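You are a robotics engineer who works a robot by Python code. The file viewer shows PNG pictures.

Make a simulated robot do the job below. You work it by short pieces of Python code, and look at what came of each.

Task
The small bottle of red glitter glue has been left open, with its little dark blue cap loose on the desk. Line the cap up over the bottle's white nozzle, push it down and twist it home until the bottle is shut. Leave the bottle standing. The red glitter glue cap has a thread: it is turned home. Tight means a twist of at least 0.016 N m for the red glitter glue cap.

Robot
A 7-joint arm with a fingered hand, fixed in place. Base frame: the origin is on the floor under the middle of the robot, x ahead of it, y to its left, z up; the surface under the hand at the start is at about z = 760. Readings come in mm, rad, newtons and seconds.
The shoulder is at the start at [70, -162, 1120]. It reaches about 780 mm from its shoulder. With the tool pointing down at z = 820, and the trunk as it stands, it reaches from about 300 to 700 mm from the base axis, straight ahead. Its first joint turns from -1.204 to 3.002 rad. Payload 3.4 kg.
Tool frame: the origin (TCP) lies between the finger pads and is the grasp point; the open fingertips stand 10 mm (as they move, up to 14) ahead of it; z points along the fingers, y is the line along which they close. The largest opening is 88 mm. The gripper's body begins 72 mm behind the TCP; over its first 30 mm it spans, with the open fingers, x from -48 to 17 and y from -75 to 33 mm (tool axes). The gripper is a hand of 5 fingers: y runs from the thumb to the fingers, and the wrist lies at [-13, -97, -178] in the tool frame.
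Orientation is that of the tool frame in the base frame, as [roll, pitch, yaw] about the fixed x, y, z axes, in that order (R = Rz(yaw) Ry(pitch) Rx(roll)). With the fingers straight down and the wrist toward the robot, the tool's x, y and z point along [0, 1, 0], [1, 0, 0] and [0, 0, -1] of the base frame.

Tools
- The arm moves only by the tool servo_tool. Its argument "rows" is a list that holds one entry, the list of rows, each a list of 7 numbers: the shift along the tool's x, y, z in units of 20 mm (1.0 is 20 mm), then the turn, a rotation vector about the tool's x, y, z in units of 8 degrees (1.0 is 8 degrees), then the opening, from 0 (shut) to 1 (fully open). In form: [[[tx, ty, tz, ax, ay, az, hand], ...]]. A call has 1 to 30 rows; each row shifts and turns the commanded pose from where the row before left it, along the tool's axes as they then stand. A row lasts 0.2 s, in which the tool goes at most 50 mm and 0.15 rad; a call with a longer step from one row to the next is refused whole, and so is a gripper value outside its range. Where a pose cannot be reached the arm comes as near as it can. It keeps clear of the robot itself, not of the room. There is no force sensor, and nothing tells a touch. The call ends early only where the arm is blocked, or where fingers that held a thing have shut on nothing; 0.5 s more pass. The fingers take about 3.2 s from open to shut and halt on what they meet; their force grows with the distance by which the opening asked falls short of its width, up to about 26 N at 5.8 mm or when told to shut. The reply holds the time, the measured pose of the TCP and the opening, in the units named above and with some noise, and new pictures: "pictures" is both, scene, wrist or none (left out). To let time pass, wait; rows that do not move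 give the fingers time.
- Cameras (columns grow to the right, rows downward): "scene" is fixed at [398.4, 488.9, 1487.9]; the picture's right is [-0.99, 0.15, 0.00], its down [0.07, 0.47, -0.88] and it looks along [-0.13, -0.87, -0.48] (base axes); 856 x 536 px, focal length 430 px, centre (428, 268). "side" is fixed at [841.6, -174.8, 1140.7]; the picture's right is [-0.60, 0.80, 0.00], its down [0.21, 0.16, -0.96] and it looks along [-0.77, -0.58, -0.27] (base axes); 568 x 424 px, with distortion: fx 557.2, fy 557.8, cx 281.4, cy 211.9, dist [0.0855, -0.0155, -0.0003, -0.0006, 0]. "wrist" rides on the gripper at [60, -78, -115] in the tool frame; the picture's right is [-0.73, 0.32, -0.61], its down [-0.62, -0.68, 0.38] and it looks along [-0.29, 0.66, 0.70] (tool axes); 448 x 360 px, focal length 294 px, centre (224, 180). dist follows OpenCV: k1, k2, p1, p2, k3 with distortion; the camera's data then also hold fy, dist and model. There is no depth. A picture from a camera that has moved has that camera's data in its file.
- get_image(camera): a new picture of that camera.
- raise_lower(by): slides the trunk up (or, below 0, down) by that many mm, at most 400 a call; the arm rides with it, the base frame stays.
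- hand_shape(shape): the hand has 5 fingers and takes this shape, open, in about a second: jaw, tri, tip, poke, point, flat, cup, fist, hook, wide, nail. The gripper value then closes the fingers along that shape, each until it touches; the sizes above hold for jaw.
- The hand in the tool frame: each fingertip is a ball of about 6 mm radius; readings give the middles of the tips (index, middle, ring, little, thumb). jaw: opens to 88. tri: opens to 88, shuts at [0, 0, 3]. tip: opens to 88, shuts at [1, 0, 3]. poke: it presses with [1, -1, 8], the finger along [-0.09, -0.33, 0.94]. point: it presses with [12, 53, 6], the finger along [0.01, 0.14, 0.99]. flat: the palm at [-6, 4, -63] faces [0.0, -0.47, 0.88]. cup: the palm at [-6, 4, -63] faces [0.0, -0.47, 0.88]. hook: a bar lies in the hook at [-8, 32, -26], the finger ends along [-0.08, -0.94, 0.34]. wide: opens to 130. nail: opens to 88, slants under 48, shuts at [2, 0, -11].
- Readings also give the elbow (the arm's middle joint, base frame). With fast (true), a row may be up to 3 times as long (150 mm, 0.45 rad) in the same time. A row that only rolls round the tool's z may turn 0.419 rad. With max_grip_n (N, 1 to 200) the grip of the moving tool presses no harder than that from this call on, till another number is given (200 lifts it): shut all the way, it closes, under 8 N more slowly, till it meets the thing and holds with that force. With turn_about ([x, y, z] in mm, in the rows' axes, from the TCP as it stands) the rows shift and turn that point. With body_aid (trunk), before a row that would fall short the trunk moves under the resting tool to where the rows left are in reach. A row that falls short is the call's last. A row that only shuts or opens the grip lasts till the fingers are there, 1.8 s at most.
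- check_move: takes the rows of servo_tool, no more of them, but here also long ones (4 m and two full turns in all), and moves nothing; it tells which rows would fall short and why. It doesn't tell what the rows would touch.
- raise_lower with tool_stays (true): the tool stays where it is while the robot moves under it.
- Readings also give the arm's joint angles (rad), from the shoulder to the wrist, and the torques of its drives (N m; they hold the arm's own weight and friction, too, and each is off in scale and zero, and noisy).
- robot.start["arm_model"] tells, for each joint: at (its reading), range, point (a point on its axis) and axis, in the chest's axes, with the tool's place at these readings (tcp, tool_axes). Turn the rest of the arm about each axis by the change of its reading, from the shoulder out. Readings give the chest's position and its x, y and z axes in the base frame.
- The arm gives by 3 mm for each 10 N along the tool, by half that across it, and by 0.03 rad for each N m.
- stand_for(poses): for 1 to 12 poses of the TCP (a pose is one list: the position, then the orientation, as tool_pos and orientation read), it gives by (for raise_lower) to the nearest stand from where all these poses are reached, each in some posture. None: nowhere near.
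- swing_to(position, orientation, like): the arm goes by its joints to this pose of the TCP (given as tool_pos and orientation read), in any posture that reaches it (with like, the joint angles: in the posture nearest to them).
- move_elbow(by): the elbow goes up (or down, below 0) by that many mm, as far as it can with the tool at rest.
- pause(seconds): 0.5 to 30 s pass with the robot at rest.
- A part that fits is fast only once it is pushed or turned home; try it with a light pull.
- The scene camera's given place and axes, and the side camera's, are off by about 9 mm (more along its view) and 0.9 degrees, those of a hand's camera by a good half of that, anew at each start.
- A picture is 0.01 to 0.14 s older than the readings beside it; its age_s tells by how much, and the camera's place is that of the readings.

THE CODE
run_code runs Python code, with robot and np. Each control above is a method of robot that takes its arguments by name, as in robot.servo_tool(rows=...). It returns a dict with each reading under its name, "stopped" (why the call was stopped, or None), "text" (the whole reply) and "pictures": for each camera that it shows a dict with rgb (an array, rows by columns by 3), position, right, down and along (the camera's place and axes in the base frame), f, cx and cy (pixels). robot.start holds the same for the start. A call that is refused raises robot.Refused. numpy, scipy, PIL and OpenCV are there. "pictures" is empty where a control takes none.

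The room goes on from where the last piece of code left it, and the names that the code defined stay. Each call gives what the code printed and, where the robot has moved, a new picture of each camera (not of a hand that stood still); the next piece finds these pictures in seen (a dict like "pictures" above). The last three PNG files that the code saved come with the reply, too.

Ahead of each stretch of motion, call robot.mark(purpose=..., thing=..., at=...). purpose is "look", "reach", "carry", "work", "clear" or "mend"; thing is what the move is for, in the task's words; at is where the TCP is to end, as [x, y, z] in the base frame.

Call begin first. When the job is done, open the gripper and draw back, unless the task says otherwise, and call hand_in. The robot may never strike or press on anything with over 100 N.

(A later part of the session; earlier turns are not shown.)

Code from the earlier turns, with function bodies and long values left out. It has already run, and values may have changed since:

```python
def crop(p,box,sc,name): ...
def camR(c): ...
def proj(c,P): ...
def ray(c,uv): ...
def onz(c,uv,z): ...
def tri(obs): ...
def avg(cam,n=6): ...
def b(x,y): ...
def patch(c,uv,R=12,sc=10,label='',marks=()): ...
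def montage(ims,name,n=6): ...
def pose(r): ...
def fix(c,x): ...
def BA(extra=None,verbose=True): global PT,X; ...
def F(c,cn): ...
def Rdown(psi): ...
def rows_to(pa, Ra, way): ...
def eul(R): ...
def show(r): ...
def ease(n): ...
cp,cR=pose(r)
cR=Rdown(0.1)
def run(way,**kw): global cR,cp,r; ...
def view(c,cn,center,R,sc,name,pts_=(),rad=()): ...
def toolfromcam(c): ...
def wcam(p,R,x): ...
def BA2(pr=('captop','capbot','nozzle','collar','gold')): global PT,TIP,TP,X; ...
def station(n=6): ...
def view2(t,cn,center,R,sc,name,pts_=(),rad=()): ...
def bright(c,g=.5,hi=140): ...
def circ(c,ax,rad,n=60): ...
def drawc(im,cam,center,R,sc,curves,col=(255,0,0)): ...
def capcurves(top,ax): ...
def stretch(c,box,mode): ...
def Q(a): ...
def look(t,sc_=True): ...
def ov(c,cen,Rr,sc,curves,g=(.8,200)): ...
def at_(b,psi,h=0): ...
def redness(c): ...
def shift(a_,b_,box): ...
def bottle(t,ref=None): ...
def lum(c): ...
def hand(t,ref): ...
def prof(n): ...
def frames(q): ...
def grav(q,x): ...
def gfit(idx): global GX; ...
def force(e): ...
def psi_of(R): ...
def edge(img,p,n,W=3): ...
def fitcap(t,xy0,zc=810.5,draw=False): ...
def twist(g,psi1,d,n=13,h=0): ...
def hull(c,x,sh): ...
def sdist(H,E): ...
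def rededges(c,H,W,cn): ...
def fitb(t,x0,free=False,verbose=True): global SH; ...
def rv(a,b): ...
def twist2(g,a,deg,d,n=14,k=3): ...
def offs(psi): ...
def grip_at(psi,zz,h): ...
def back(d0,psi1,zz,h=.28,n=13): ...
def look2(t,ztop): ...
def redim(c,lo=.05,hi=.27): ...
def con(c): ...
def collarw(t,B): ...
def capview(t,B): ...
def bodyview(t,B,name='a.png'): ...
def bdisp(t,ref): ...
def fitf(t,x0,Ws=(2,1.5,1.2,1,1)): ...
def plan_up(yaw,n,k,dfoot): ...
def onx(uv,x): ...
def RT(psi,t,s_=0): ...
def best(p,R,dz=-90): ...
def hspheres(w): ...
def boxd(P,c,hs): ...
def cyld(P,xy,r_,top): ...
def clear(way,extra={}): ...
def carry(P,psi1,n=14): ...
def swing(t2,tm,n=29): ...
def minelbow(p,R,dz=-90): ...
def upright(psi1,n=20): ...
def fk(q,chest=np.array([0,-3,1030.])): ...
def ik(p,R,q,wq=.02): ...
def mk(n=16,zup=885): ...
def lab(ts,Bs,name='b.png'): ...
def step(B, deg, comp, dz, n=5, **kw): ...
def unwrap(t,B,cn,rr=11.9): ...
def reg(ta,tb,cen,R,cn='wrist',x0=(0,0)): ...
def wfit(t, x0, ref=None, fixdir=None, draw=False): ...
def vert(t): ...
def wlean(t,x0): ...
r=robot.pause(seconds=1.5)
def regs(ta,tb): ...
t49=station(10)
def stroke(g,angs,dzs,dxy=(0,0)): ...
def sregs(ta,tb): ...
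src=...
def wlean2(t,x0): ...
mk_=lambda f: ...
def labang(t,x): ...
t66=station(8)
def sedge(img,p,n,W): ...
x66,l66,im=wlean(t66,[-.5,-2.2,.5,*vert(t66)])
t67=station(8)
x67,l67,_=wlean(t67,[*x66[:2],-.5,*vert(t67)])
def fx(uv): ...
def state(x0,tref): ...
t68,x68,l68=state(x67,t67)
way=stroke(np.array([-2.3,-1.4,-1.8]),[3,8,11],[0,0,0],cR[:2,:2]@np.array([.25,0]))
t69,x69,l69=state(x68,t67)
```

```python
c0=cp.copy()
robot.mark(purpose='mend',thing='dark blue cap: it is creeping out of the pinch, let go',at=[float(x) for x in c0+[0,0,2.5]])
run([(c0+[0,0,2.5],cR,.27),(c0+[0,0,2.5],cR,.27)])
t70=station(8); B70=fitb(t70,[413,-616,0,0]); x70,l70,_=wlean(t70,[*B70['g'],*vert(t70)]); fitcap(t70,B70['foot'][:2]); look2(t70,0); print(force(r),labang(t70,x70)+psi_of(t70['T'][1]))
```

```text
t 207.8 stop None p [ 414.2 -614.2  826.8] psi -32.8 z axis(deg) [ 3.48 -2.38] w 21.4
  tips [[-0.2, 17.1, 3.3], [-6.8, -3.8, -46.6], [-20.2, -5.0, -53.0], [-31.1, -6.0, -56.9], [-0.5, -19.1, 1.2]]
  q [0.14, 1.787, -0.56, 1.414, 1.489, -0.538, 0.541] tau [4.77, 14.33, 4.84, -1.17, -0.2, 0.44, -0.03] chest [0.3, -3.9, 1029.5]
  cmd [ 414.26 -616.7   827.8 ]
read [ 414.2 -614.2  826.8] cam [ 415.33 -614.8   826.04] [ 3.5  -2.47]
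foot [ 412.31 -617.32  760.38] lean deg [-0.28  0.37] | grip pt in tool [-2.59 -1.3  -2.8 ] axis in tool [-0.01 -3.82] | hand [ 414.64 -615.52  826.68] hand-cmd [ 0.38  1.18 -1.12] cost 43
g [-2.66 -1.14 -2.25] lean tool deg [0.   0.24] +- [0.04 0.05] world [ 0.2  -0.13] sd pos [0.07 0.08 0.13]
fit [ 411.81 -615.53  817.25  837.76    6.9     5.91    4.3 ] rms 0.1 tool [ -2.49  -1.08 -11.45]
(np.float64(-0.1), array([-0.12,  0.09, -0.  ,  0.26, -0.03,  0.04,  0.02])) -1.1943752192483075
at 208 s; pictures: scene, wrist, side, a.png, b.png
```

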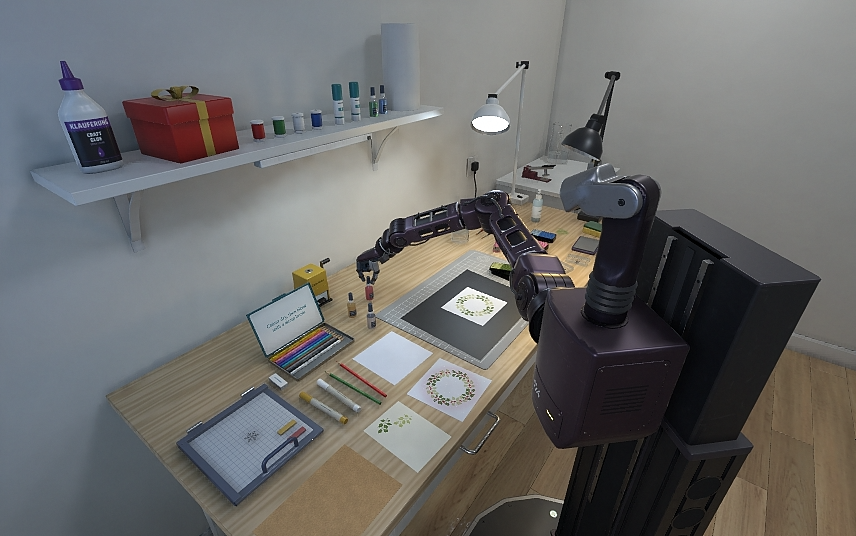

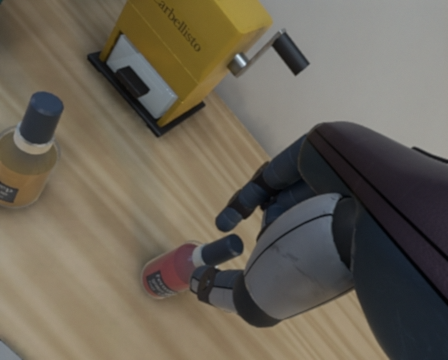

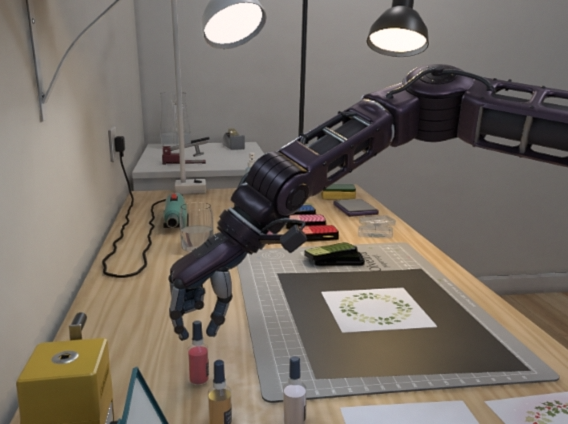

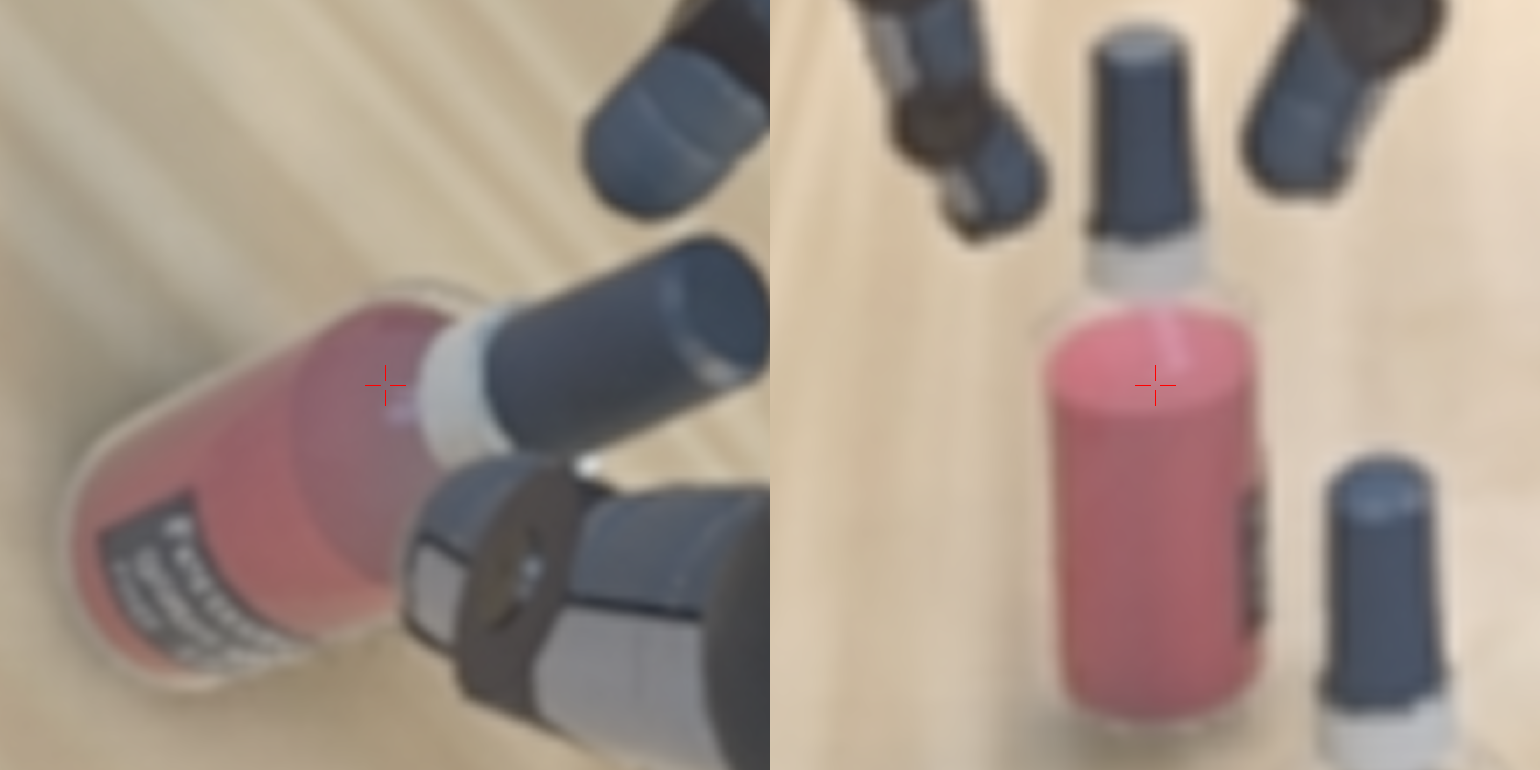

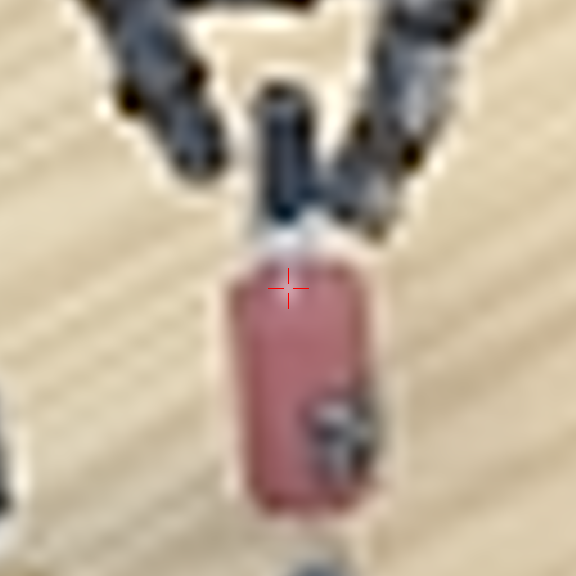

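```python
BX=np.array([412.2,-616.5]); c0=cp.copy(); dxy=cR[:2,:2]@np.array([-3.3,-1.0])
way=[(np.r_[c0[:2]+dxy*u,z],cR,h) for u,z,h in[(.3,838,.27),(.8,849,.2),(1,851.5,.01)]]; way+=[way[-1]]*5
robot.mark(purpose='reach',thing='top of the dark blue cap',at=[float(way[-1][0][0]),float(way[-1][0][1]),845.])
run(way,max_grip_n=20)
t71=station(8); B71=fitb(t71,[*BX,0,0]); fitcap(t71,BX); x71,REF2b,_,_=wfit2(t71,[.8,-1.8,21,*vert(t71)],fixdir=vert(t71)); print(x71); B71['lean']=np.zeros(2); capview(t71,B71); print(force(r))
```

```text
t 210.0 stop None p [ 412.5 -617.1  851.6] psi -32.8 z axis(deg) [ 3.48 -2.38] w 0.1
  tips [[1.4, 0.7, 2.7], [-7.3, -3.4, -43.5], [-21.6, -4.3, -49.8], [-30.3, -7.3, -54.4], [0.1, -7.1, 3.2]]
  q [0.178, 1.833, -0.569, 1.419, 1.564, -0.569, 0.487] tau [4.88, 14.12, 4.86, -1.47, -0.16, 0.44, -0.03] chest [0.3, -3.9, 1029.6]
  cmd [ 411.63 -618.93  851.5 ]
read [ 412.5 -617.1  851.6] cam [ 412.51 -616.91  851.55] [ 3.5  -2.59]
foot [ 412.44 -617.24  760.42] lean deg [-0.65  0.13] | grip pt in tool [ 0.18 -2.06 21.62] axis in tool [ 0.44 -3.66] | hand [ 411.97 -617.4   851.13] hand-cmd [ 0.33  1.53 -0.37] cost 41
fit [ 412.44 -616.41  817.26  838.      6.9     5.84    4.3 ] rms 0.08 tool [ 0.51 -1.39 13.5 ]
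[ 1.07 -2.5  20.71  0.   -0.07]
top in tool [ 0.44 -0.71 13.7 ] bottom [ 0.51 -2.21 33.64]
(np.float64(-0.2), array([ 0.12, -0.04, -0.04,  0.11,  0.  ,  0.01,  0.02]))
at 215 s; pictures: scene, wrist, side, a.png, b.png, c.png
```

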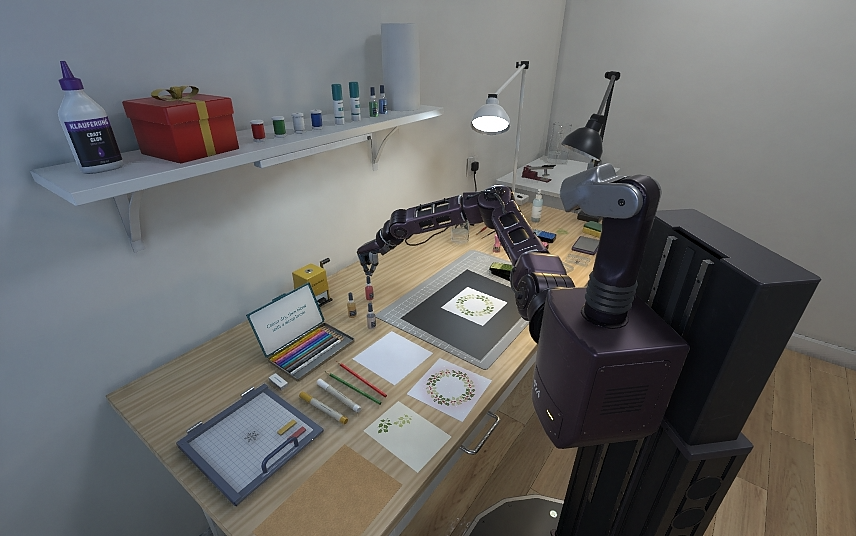

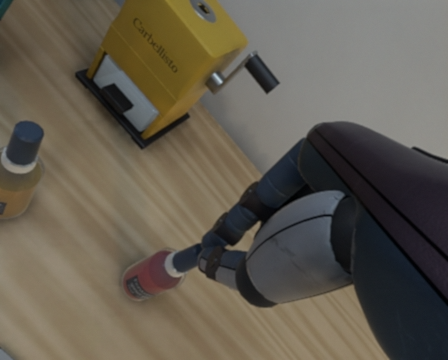

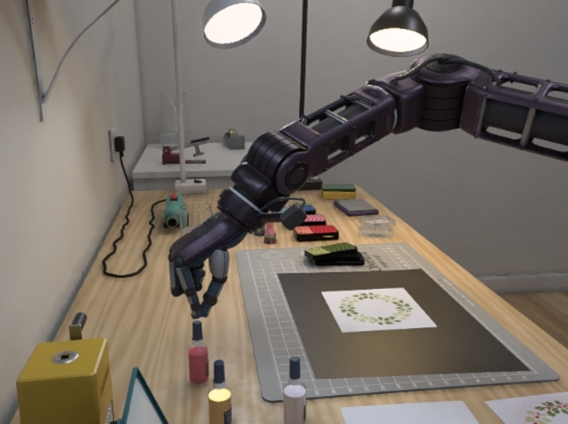

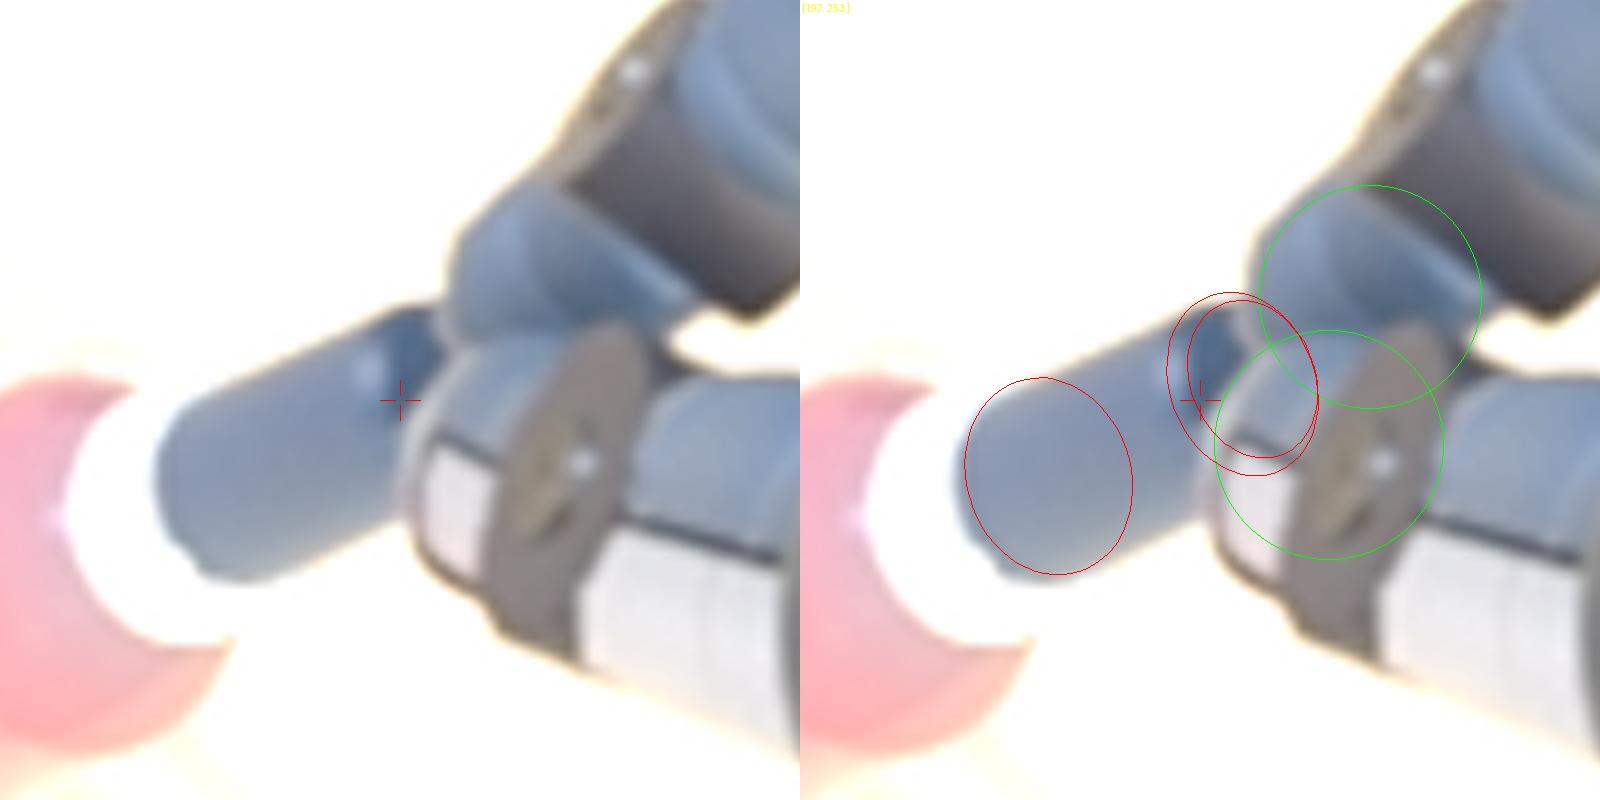

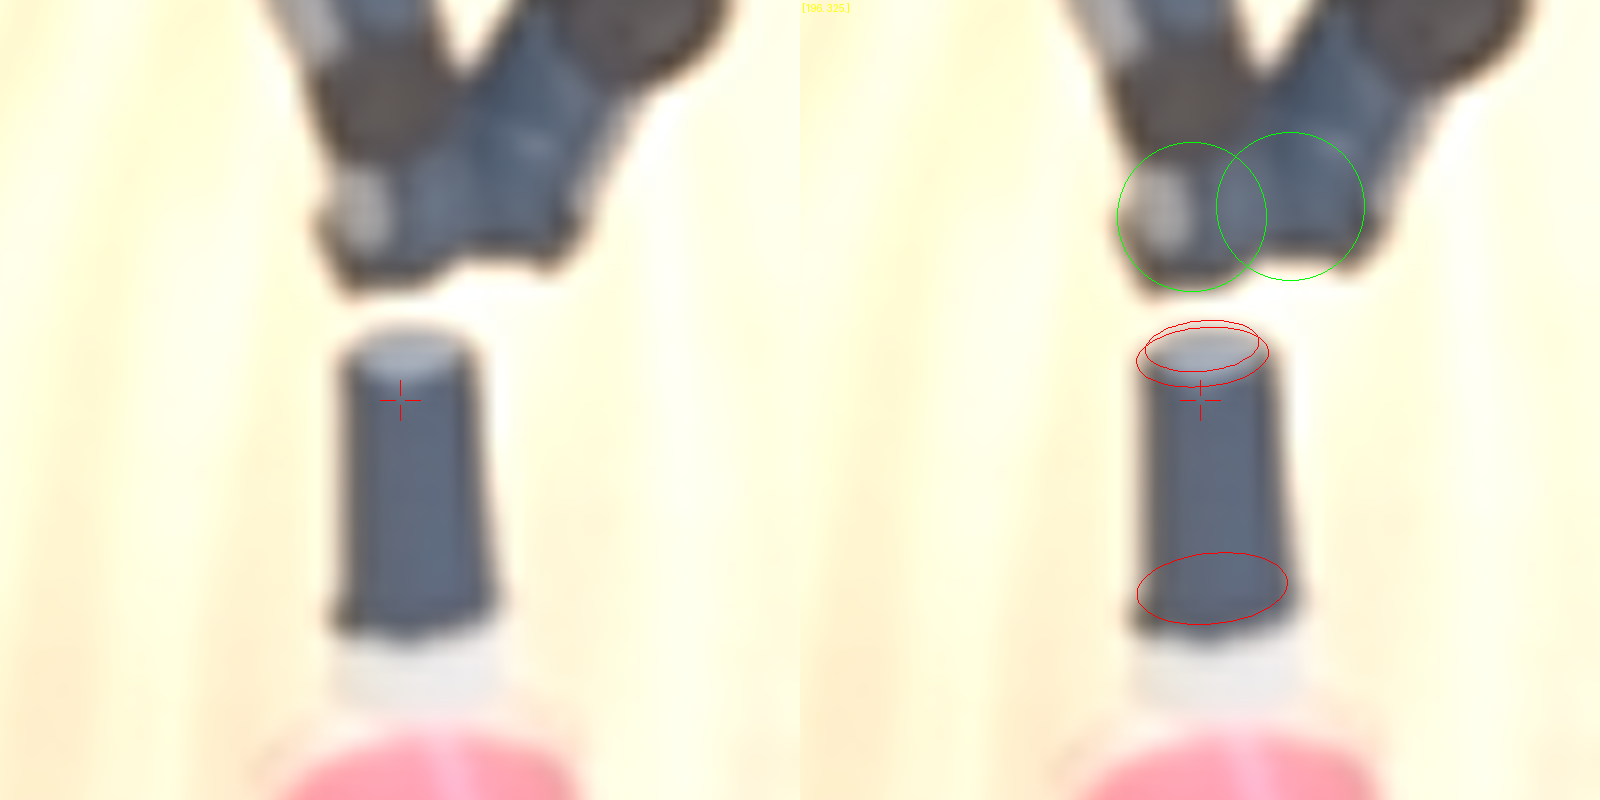

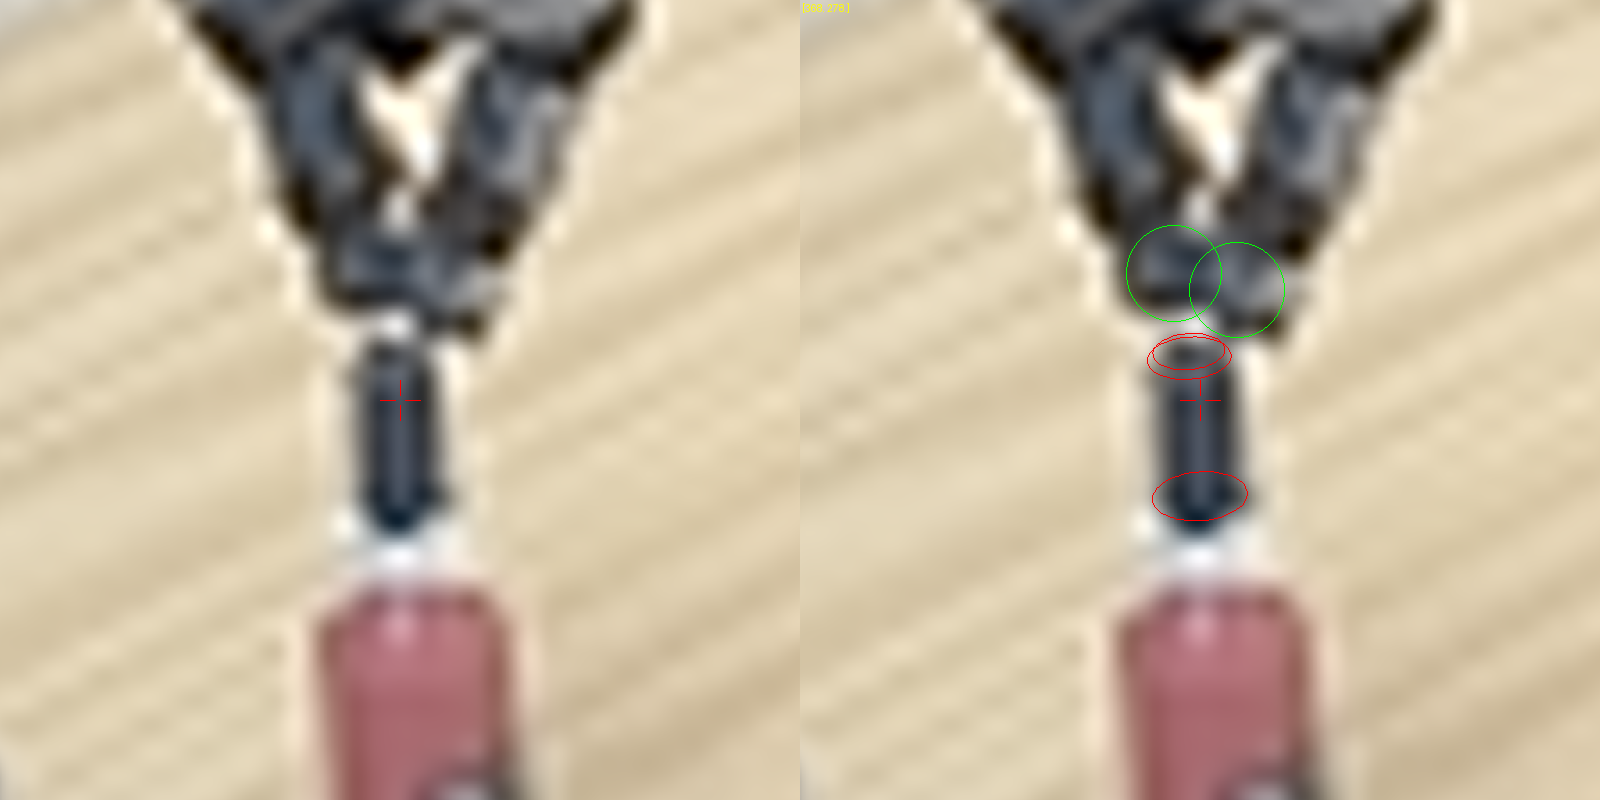

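```python
run([(cp,cR,.023),(cp,cR,.023)])
t72=station(6); print(force(r)); B72=dict(B71); capview(t72,B72); sregs(t71,t72)
```

```text
t 216.2 stop None p [ 412.5 -617.2  851.6] psi -32.8 z axis(deg) [ 3.42 -2.48] w 4.0
  tips [[1.3, 8.2, 3.5], [-7.1, -3.3, -38.7], [-20.2, -5.9, -46.9], [-30.8, -6.9, -52.2], [0.2, -8.5, 3.2]]
  q [0.178, 1.833, -0.569, 1.419, 1.564, -0.569, 0.487] tau [4.88, 14.15, 4.87, -1.57, -0.17, 0.43, -0.04] chest [0.3, -3.9, 1029.6]
  cmd [ 411.63 -618.93  851.5 ]
read [ 412.5 -617.2  851.6] cam [ 412.51 -616.91  851.55] [ 3.5  -2.59]
(np.float64(-0.2), array([ 0.1 , -0.03, -0.04,  0.02, -0.01, -0.  ,  0.01]))
top in tool [ 0.45 -0.71 13.7 ] bottom [ 0.54 -2.21 33.64]
side foot [-0.01  0.03] fluid [-0.01 -0.  ] cap [ 0. -0.] | thumb [-1.83  1.89] index [-8.02  5.83]
at 216 s; pictures: scene, wrist, side, a.png, b.png, c.png
```

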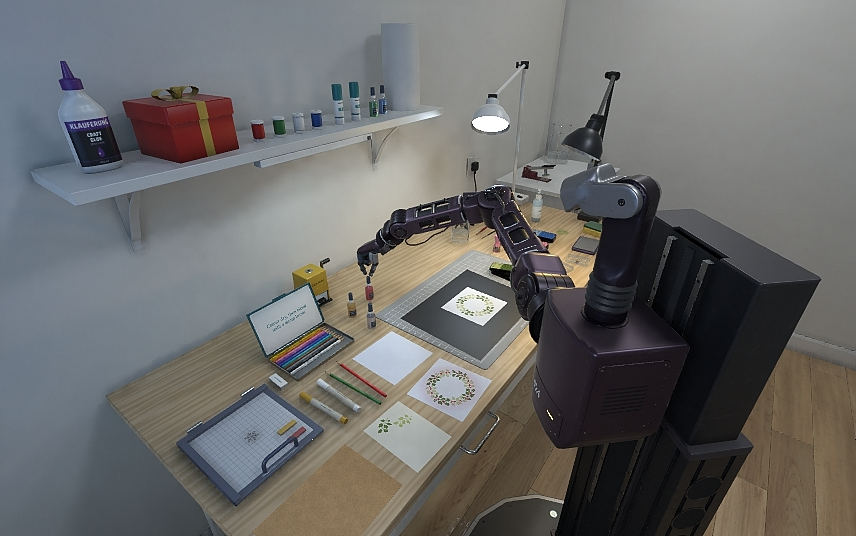

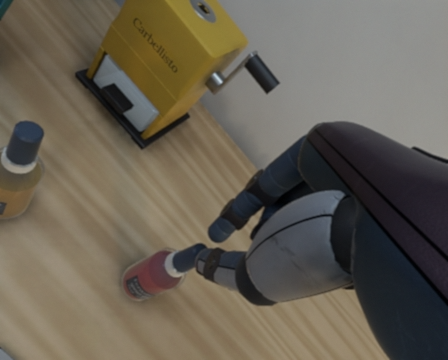

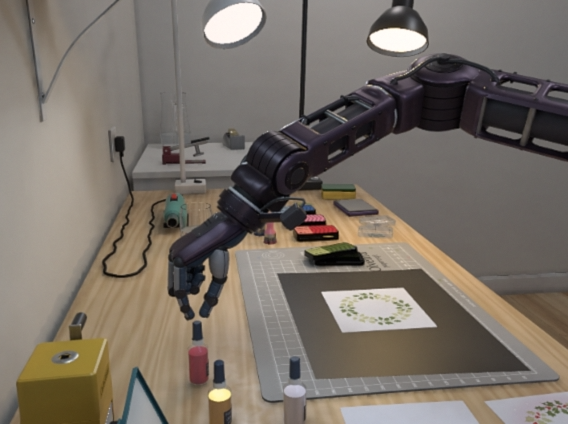

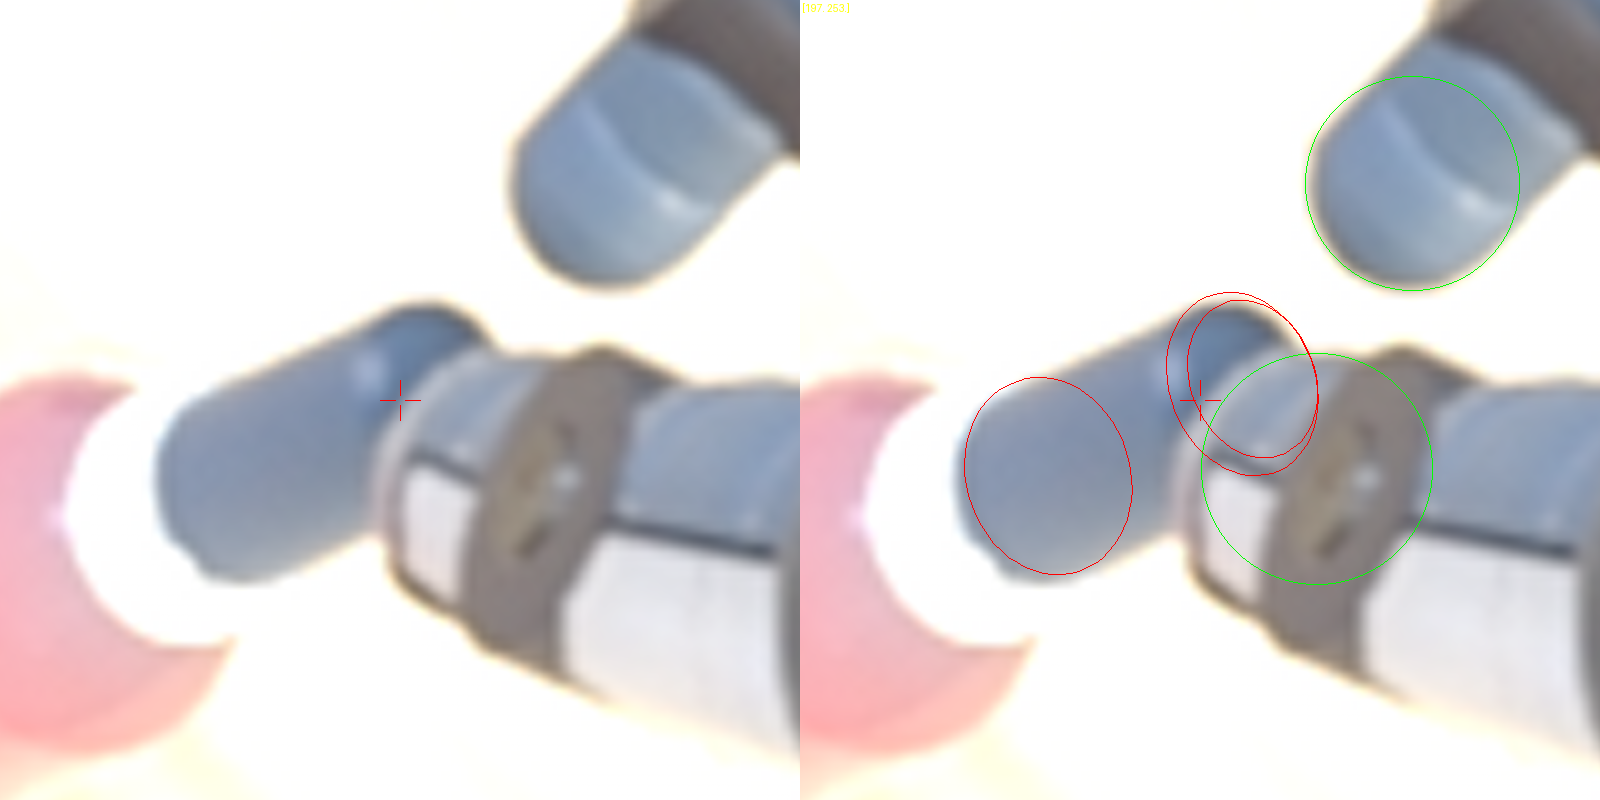

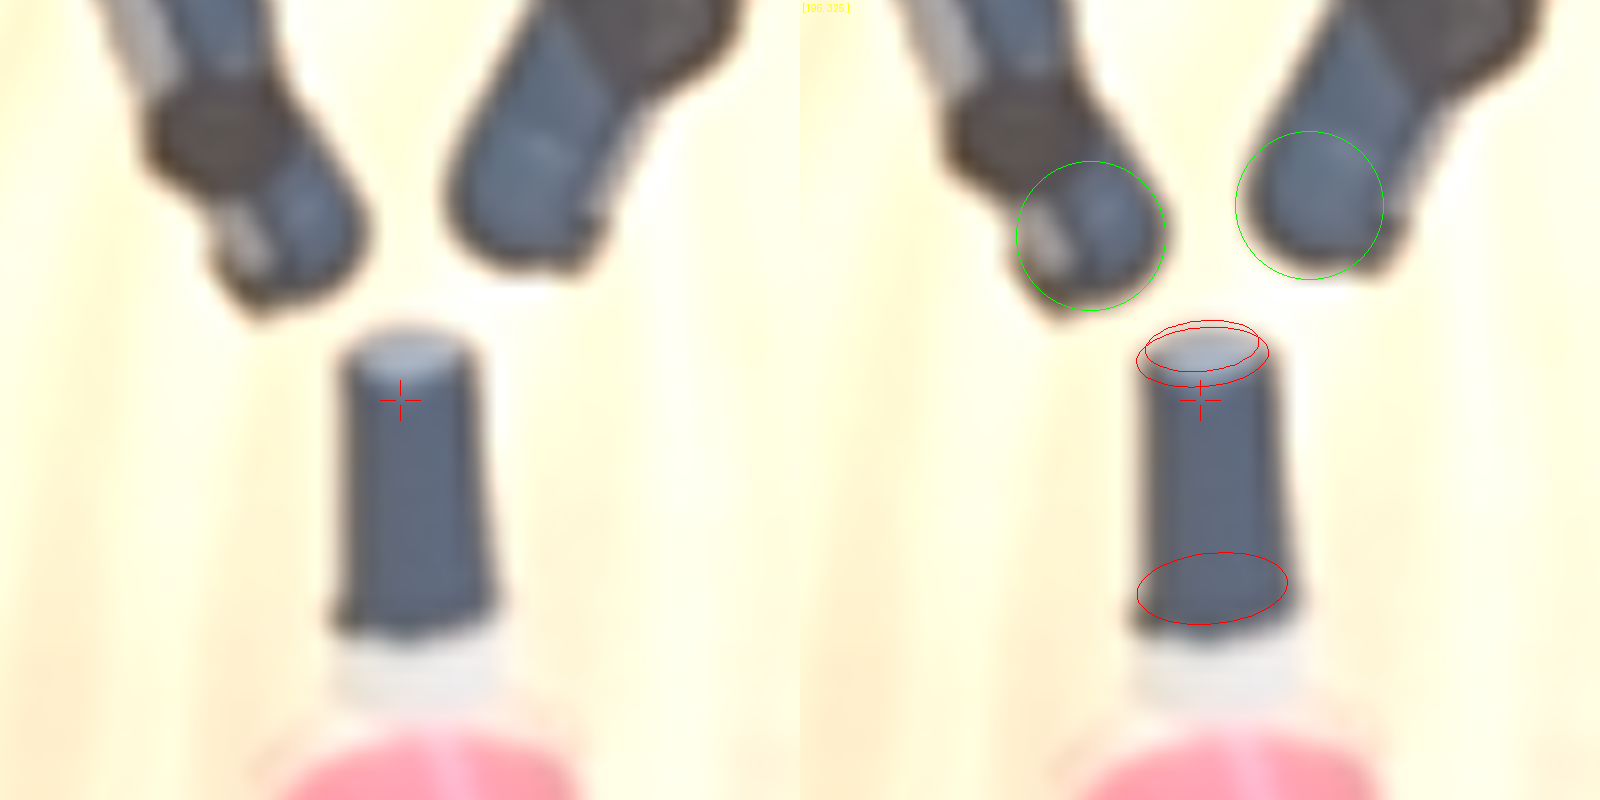

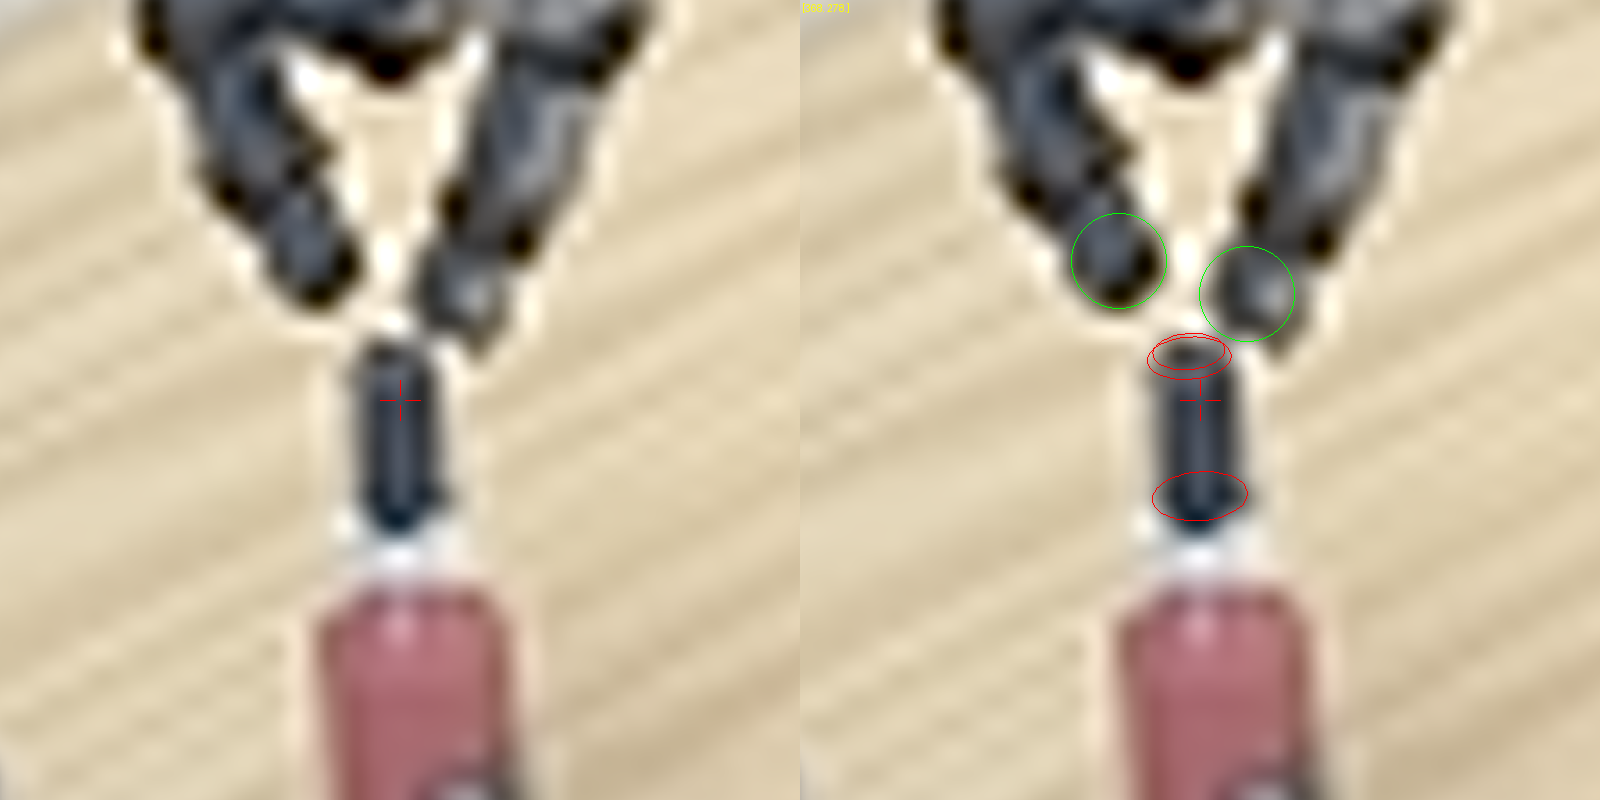

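```python
run([(cp,cR,.0205),(cp,cR,.0205)]); print(r['text'])
t72=station(6); capview(t72,B72)
```

```text
t 216.7 stop None p [ 412.5 -617.2  851.6] psi -32.8 z axis(deg) [ 3.42 -2.48] w 2.6
  tips [[1.3, 8.2, 3.5], [-7.1, -3.3, -38.7], [-20.2, -5.9, -46.9], [-30.8, -6.9, -52.2], [0.2, -7.8, 2.7]]
  q [0.178, 1.833, -0.569, 1.419, 1.564, -0.569, 0.487] tau [4.71, 14.03, 5.01, -1.49, -0.14, 0.43, -0.02] chest [0.3, -3.9, 1029.6]
  cmd [ 411.63 -618.93  851.5 ]
time: 216.7
tool_pos: [412.5, -617.2, 851.6]
orientation: [3.068, 0.004, 0.998]
gripper_width: 2.6
shape: tip
fingertips: [[1.3, 8.2, 3.5], [-7.1, -3.3, -38.7], [-20.2, -5.9, -46.9], [-30.8, -6.9, -52.2], [0.2, -7.8, 2.7]]
joint angles: [0.178, 1.833, -0.569, 1.419, 1.564, -0.569, 0.487]
joint torques: [4.71, 14.03, 5.01, -1.49, -0.14, 0.43, -0.02]
elbow: [82.8, -465.6, 1099.2]
joints allow a turn about the tool's z of: [1.92, 0.0]
trunk travel left (down, up): [-517.0, 423.0]
chest position: [0.3, -3.9, 1029.6]
chest axes: [[1.0, 0.0, 0.0], [0.0, 1.0, 0.0028], [0.0, -0.0028, 1.0]]
read [ 412.5 -617.2  851.6] cam [ 412.51 -616.91  851.55] [ 3.5  -2.59]
top in tool [ 0.45 -0.71 13.7 ] bottom [ 0.54 -2.21 33.64]
at 217 s; pictures: scene, wrist, side, a.png, b.png, c.png
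```

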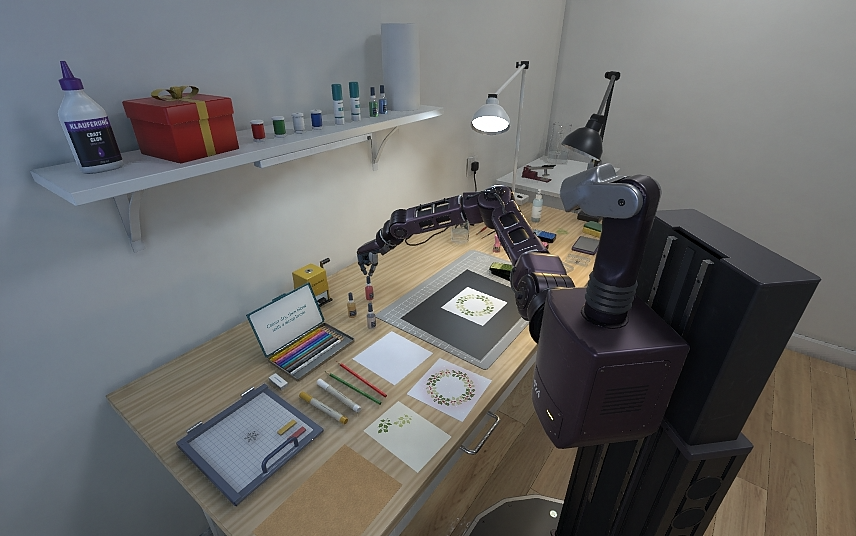

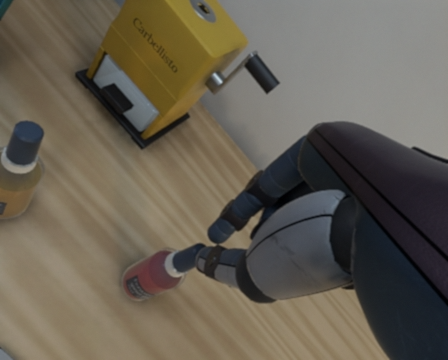

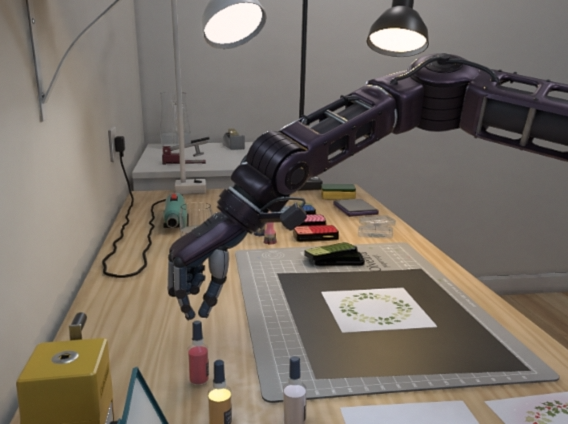

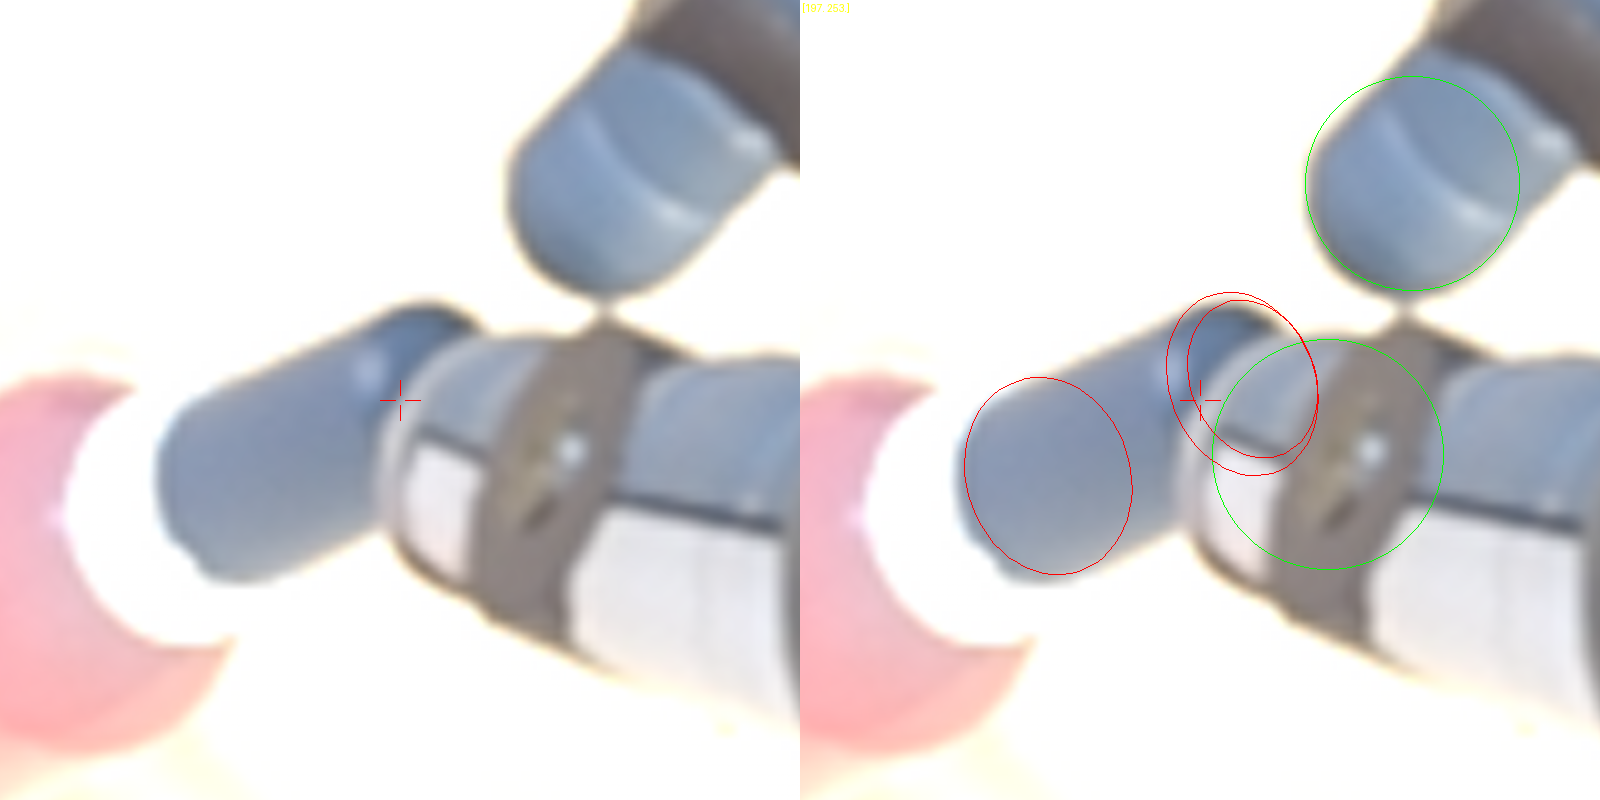

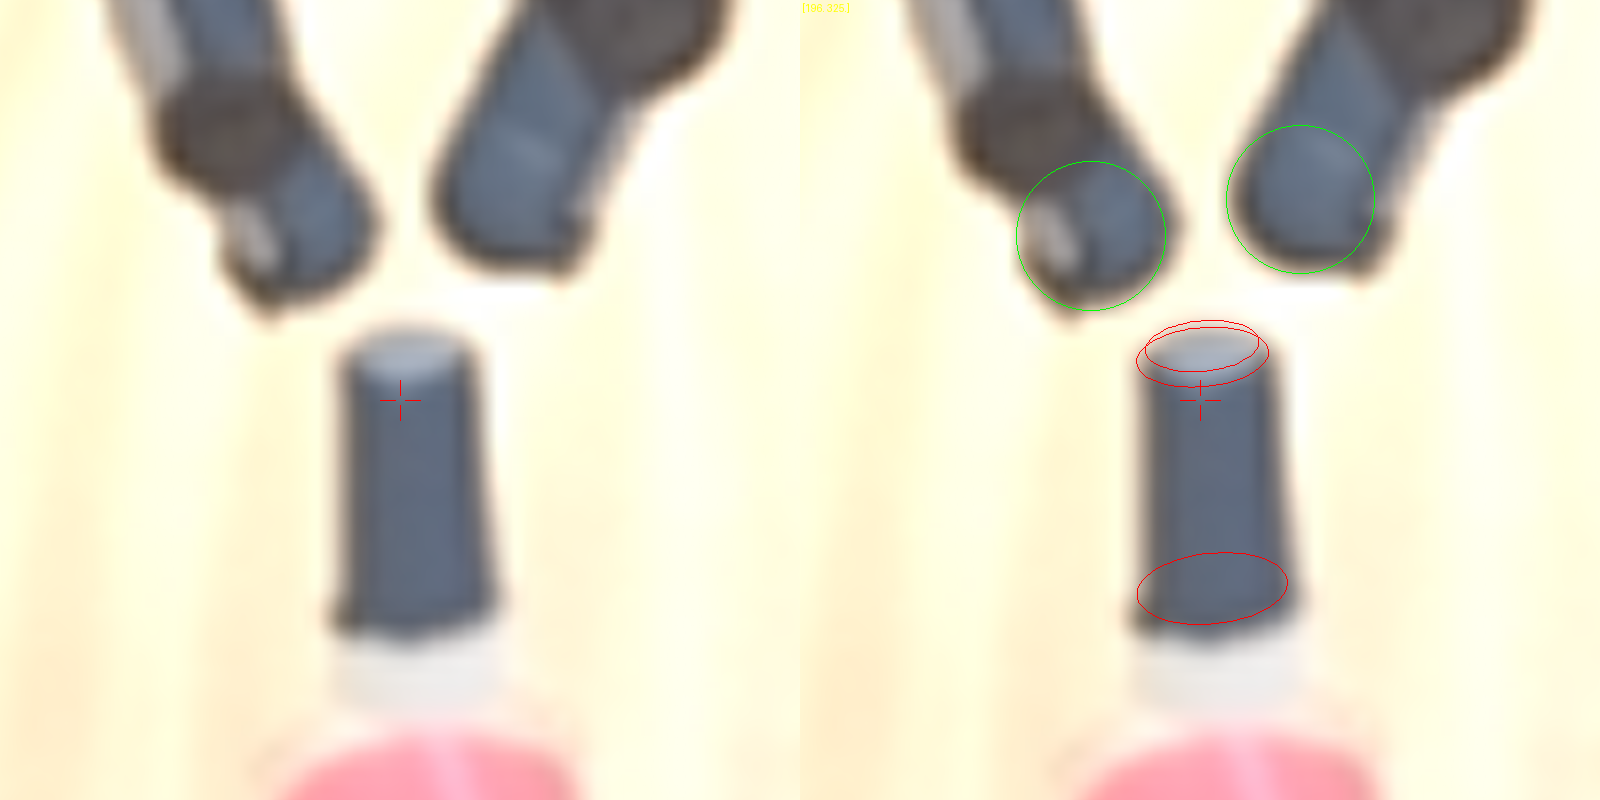

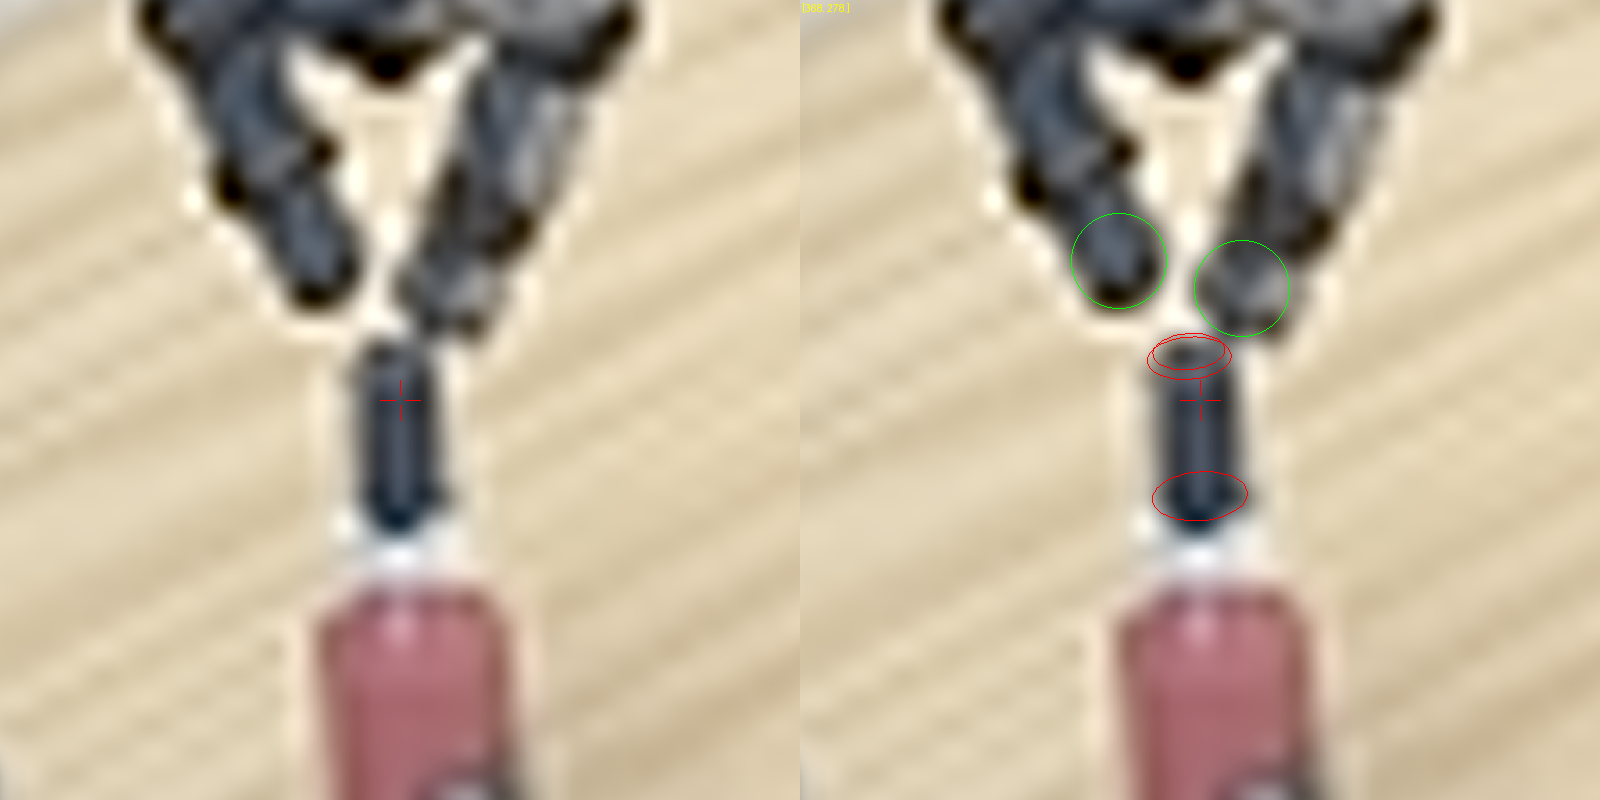

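```python
H0=.0205; pc=cp+cR@np.array([-.2,0,0])
robot.mark(purpose='work',thing='dark blue cap: push it down and twist it tight',at=[float(pc[0]),float(pc[1]),833.])
run([(np.r_[pc[:2],z],cR,H0) for z in(848.5,845.5,843,840.7,839.5)],max_grip_n=9)
exec(src.replace('edge(rn,q,n,W)','sedge(rn,q,n,W)'))
x71,REF2,_,_=wfit2(t71,[.8,-1.8,21,*vert(t71)],fixdir=vert(t71)); L0=labang(t71,x71)+psi_of(t71['T'][1]); print(x71,L0)
def state2(x0):
    t=station(8); x,l,_=wlean2(t,[*x0[:3],*vert(t)]); th=fx(reg(t72,t,(208,261),10)); ix=fx(reg(t72,t,(220,228),11)); la=labang(t,x)
    print('F',force(r)[0],'label',la,'bottle turned',round(L0-la-psi_of(t['T'][1]),1),'thumb',th,'index',ix)
    print('side foot',reg(t72,t,(198,375),12,'side'),'fluid',reg(t72,t,(198,352),8,'side'),'cap',reg(t72,t,(198,336),7,'side'))
    c=t['C']; montage([patch(bright(c['wrist'],.7,200),(180,255),R=64,sc=6),patch(bright(c['side'],.7,200),(198,342),R=48,sc=8)],'a.png',2); return t,x,l
t73,x73,l73=state2([1,-2,15])
```

```text
t 218.0 stop None p [ 410.4 -617.2  843.7] psi -32.8 z axis(deg) [ 3.78 -2.64] w 2.3
  tips [[1.8, 7.9, 4.3], [-7.1, -3.3, -38.7], [-20.2, -5.9, -46.9], [-30.8, -6.9, -52.2], [-0.4, -7.0, 1.9]]
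  q [0.171, 1.819, -0.578, 1.417, 1.539, -0.548, 0.506] tau [1.83, 10.01, 1.92, -0.93, -0.09, -0.33, -0.16] chest [-1.2, -1.9, 1029.2]
  cmd [ 411.52 -619.1   839.5 ]
[ 1.07 -2.51 20.7   0.   -0.07] -0.8672038731022269
read [ 410.4 -617.2  843.7] cam [ 412.17 -617.94  844.89] [ 3.79 -2.73]
g [ 0.45 -1.56 13.48] top [ 0.42 -0.89  5.18] lean tool deg [-0.04  0.02] +- [0.09 0.09] world [-0.01 -0.04]
F 8.3 label 31.6 bottle turned 0.4 thumb [-0.41  0.82] index [-0.36 -0.66]
side foot [0.   0.06] fluid [0.05 0.05] cap [0.03 0.08]
at 218 s; pictures: scene, wrist, side, a.png
```

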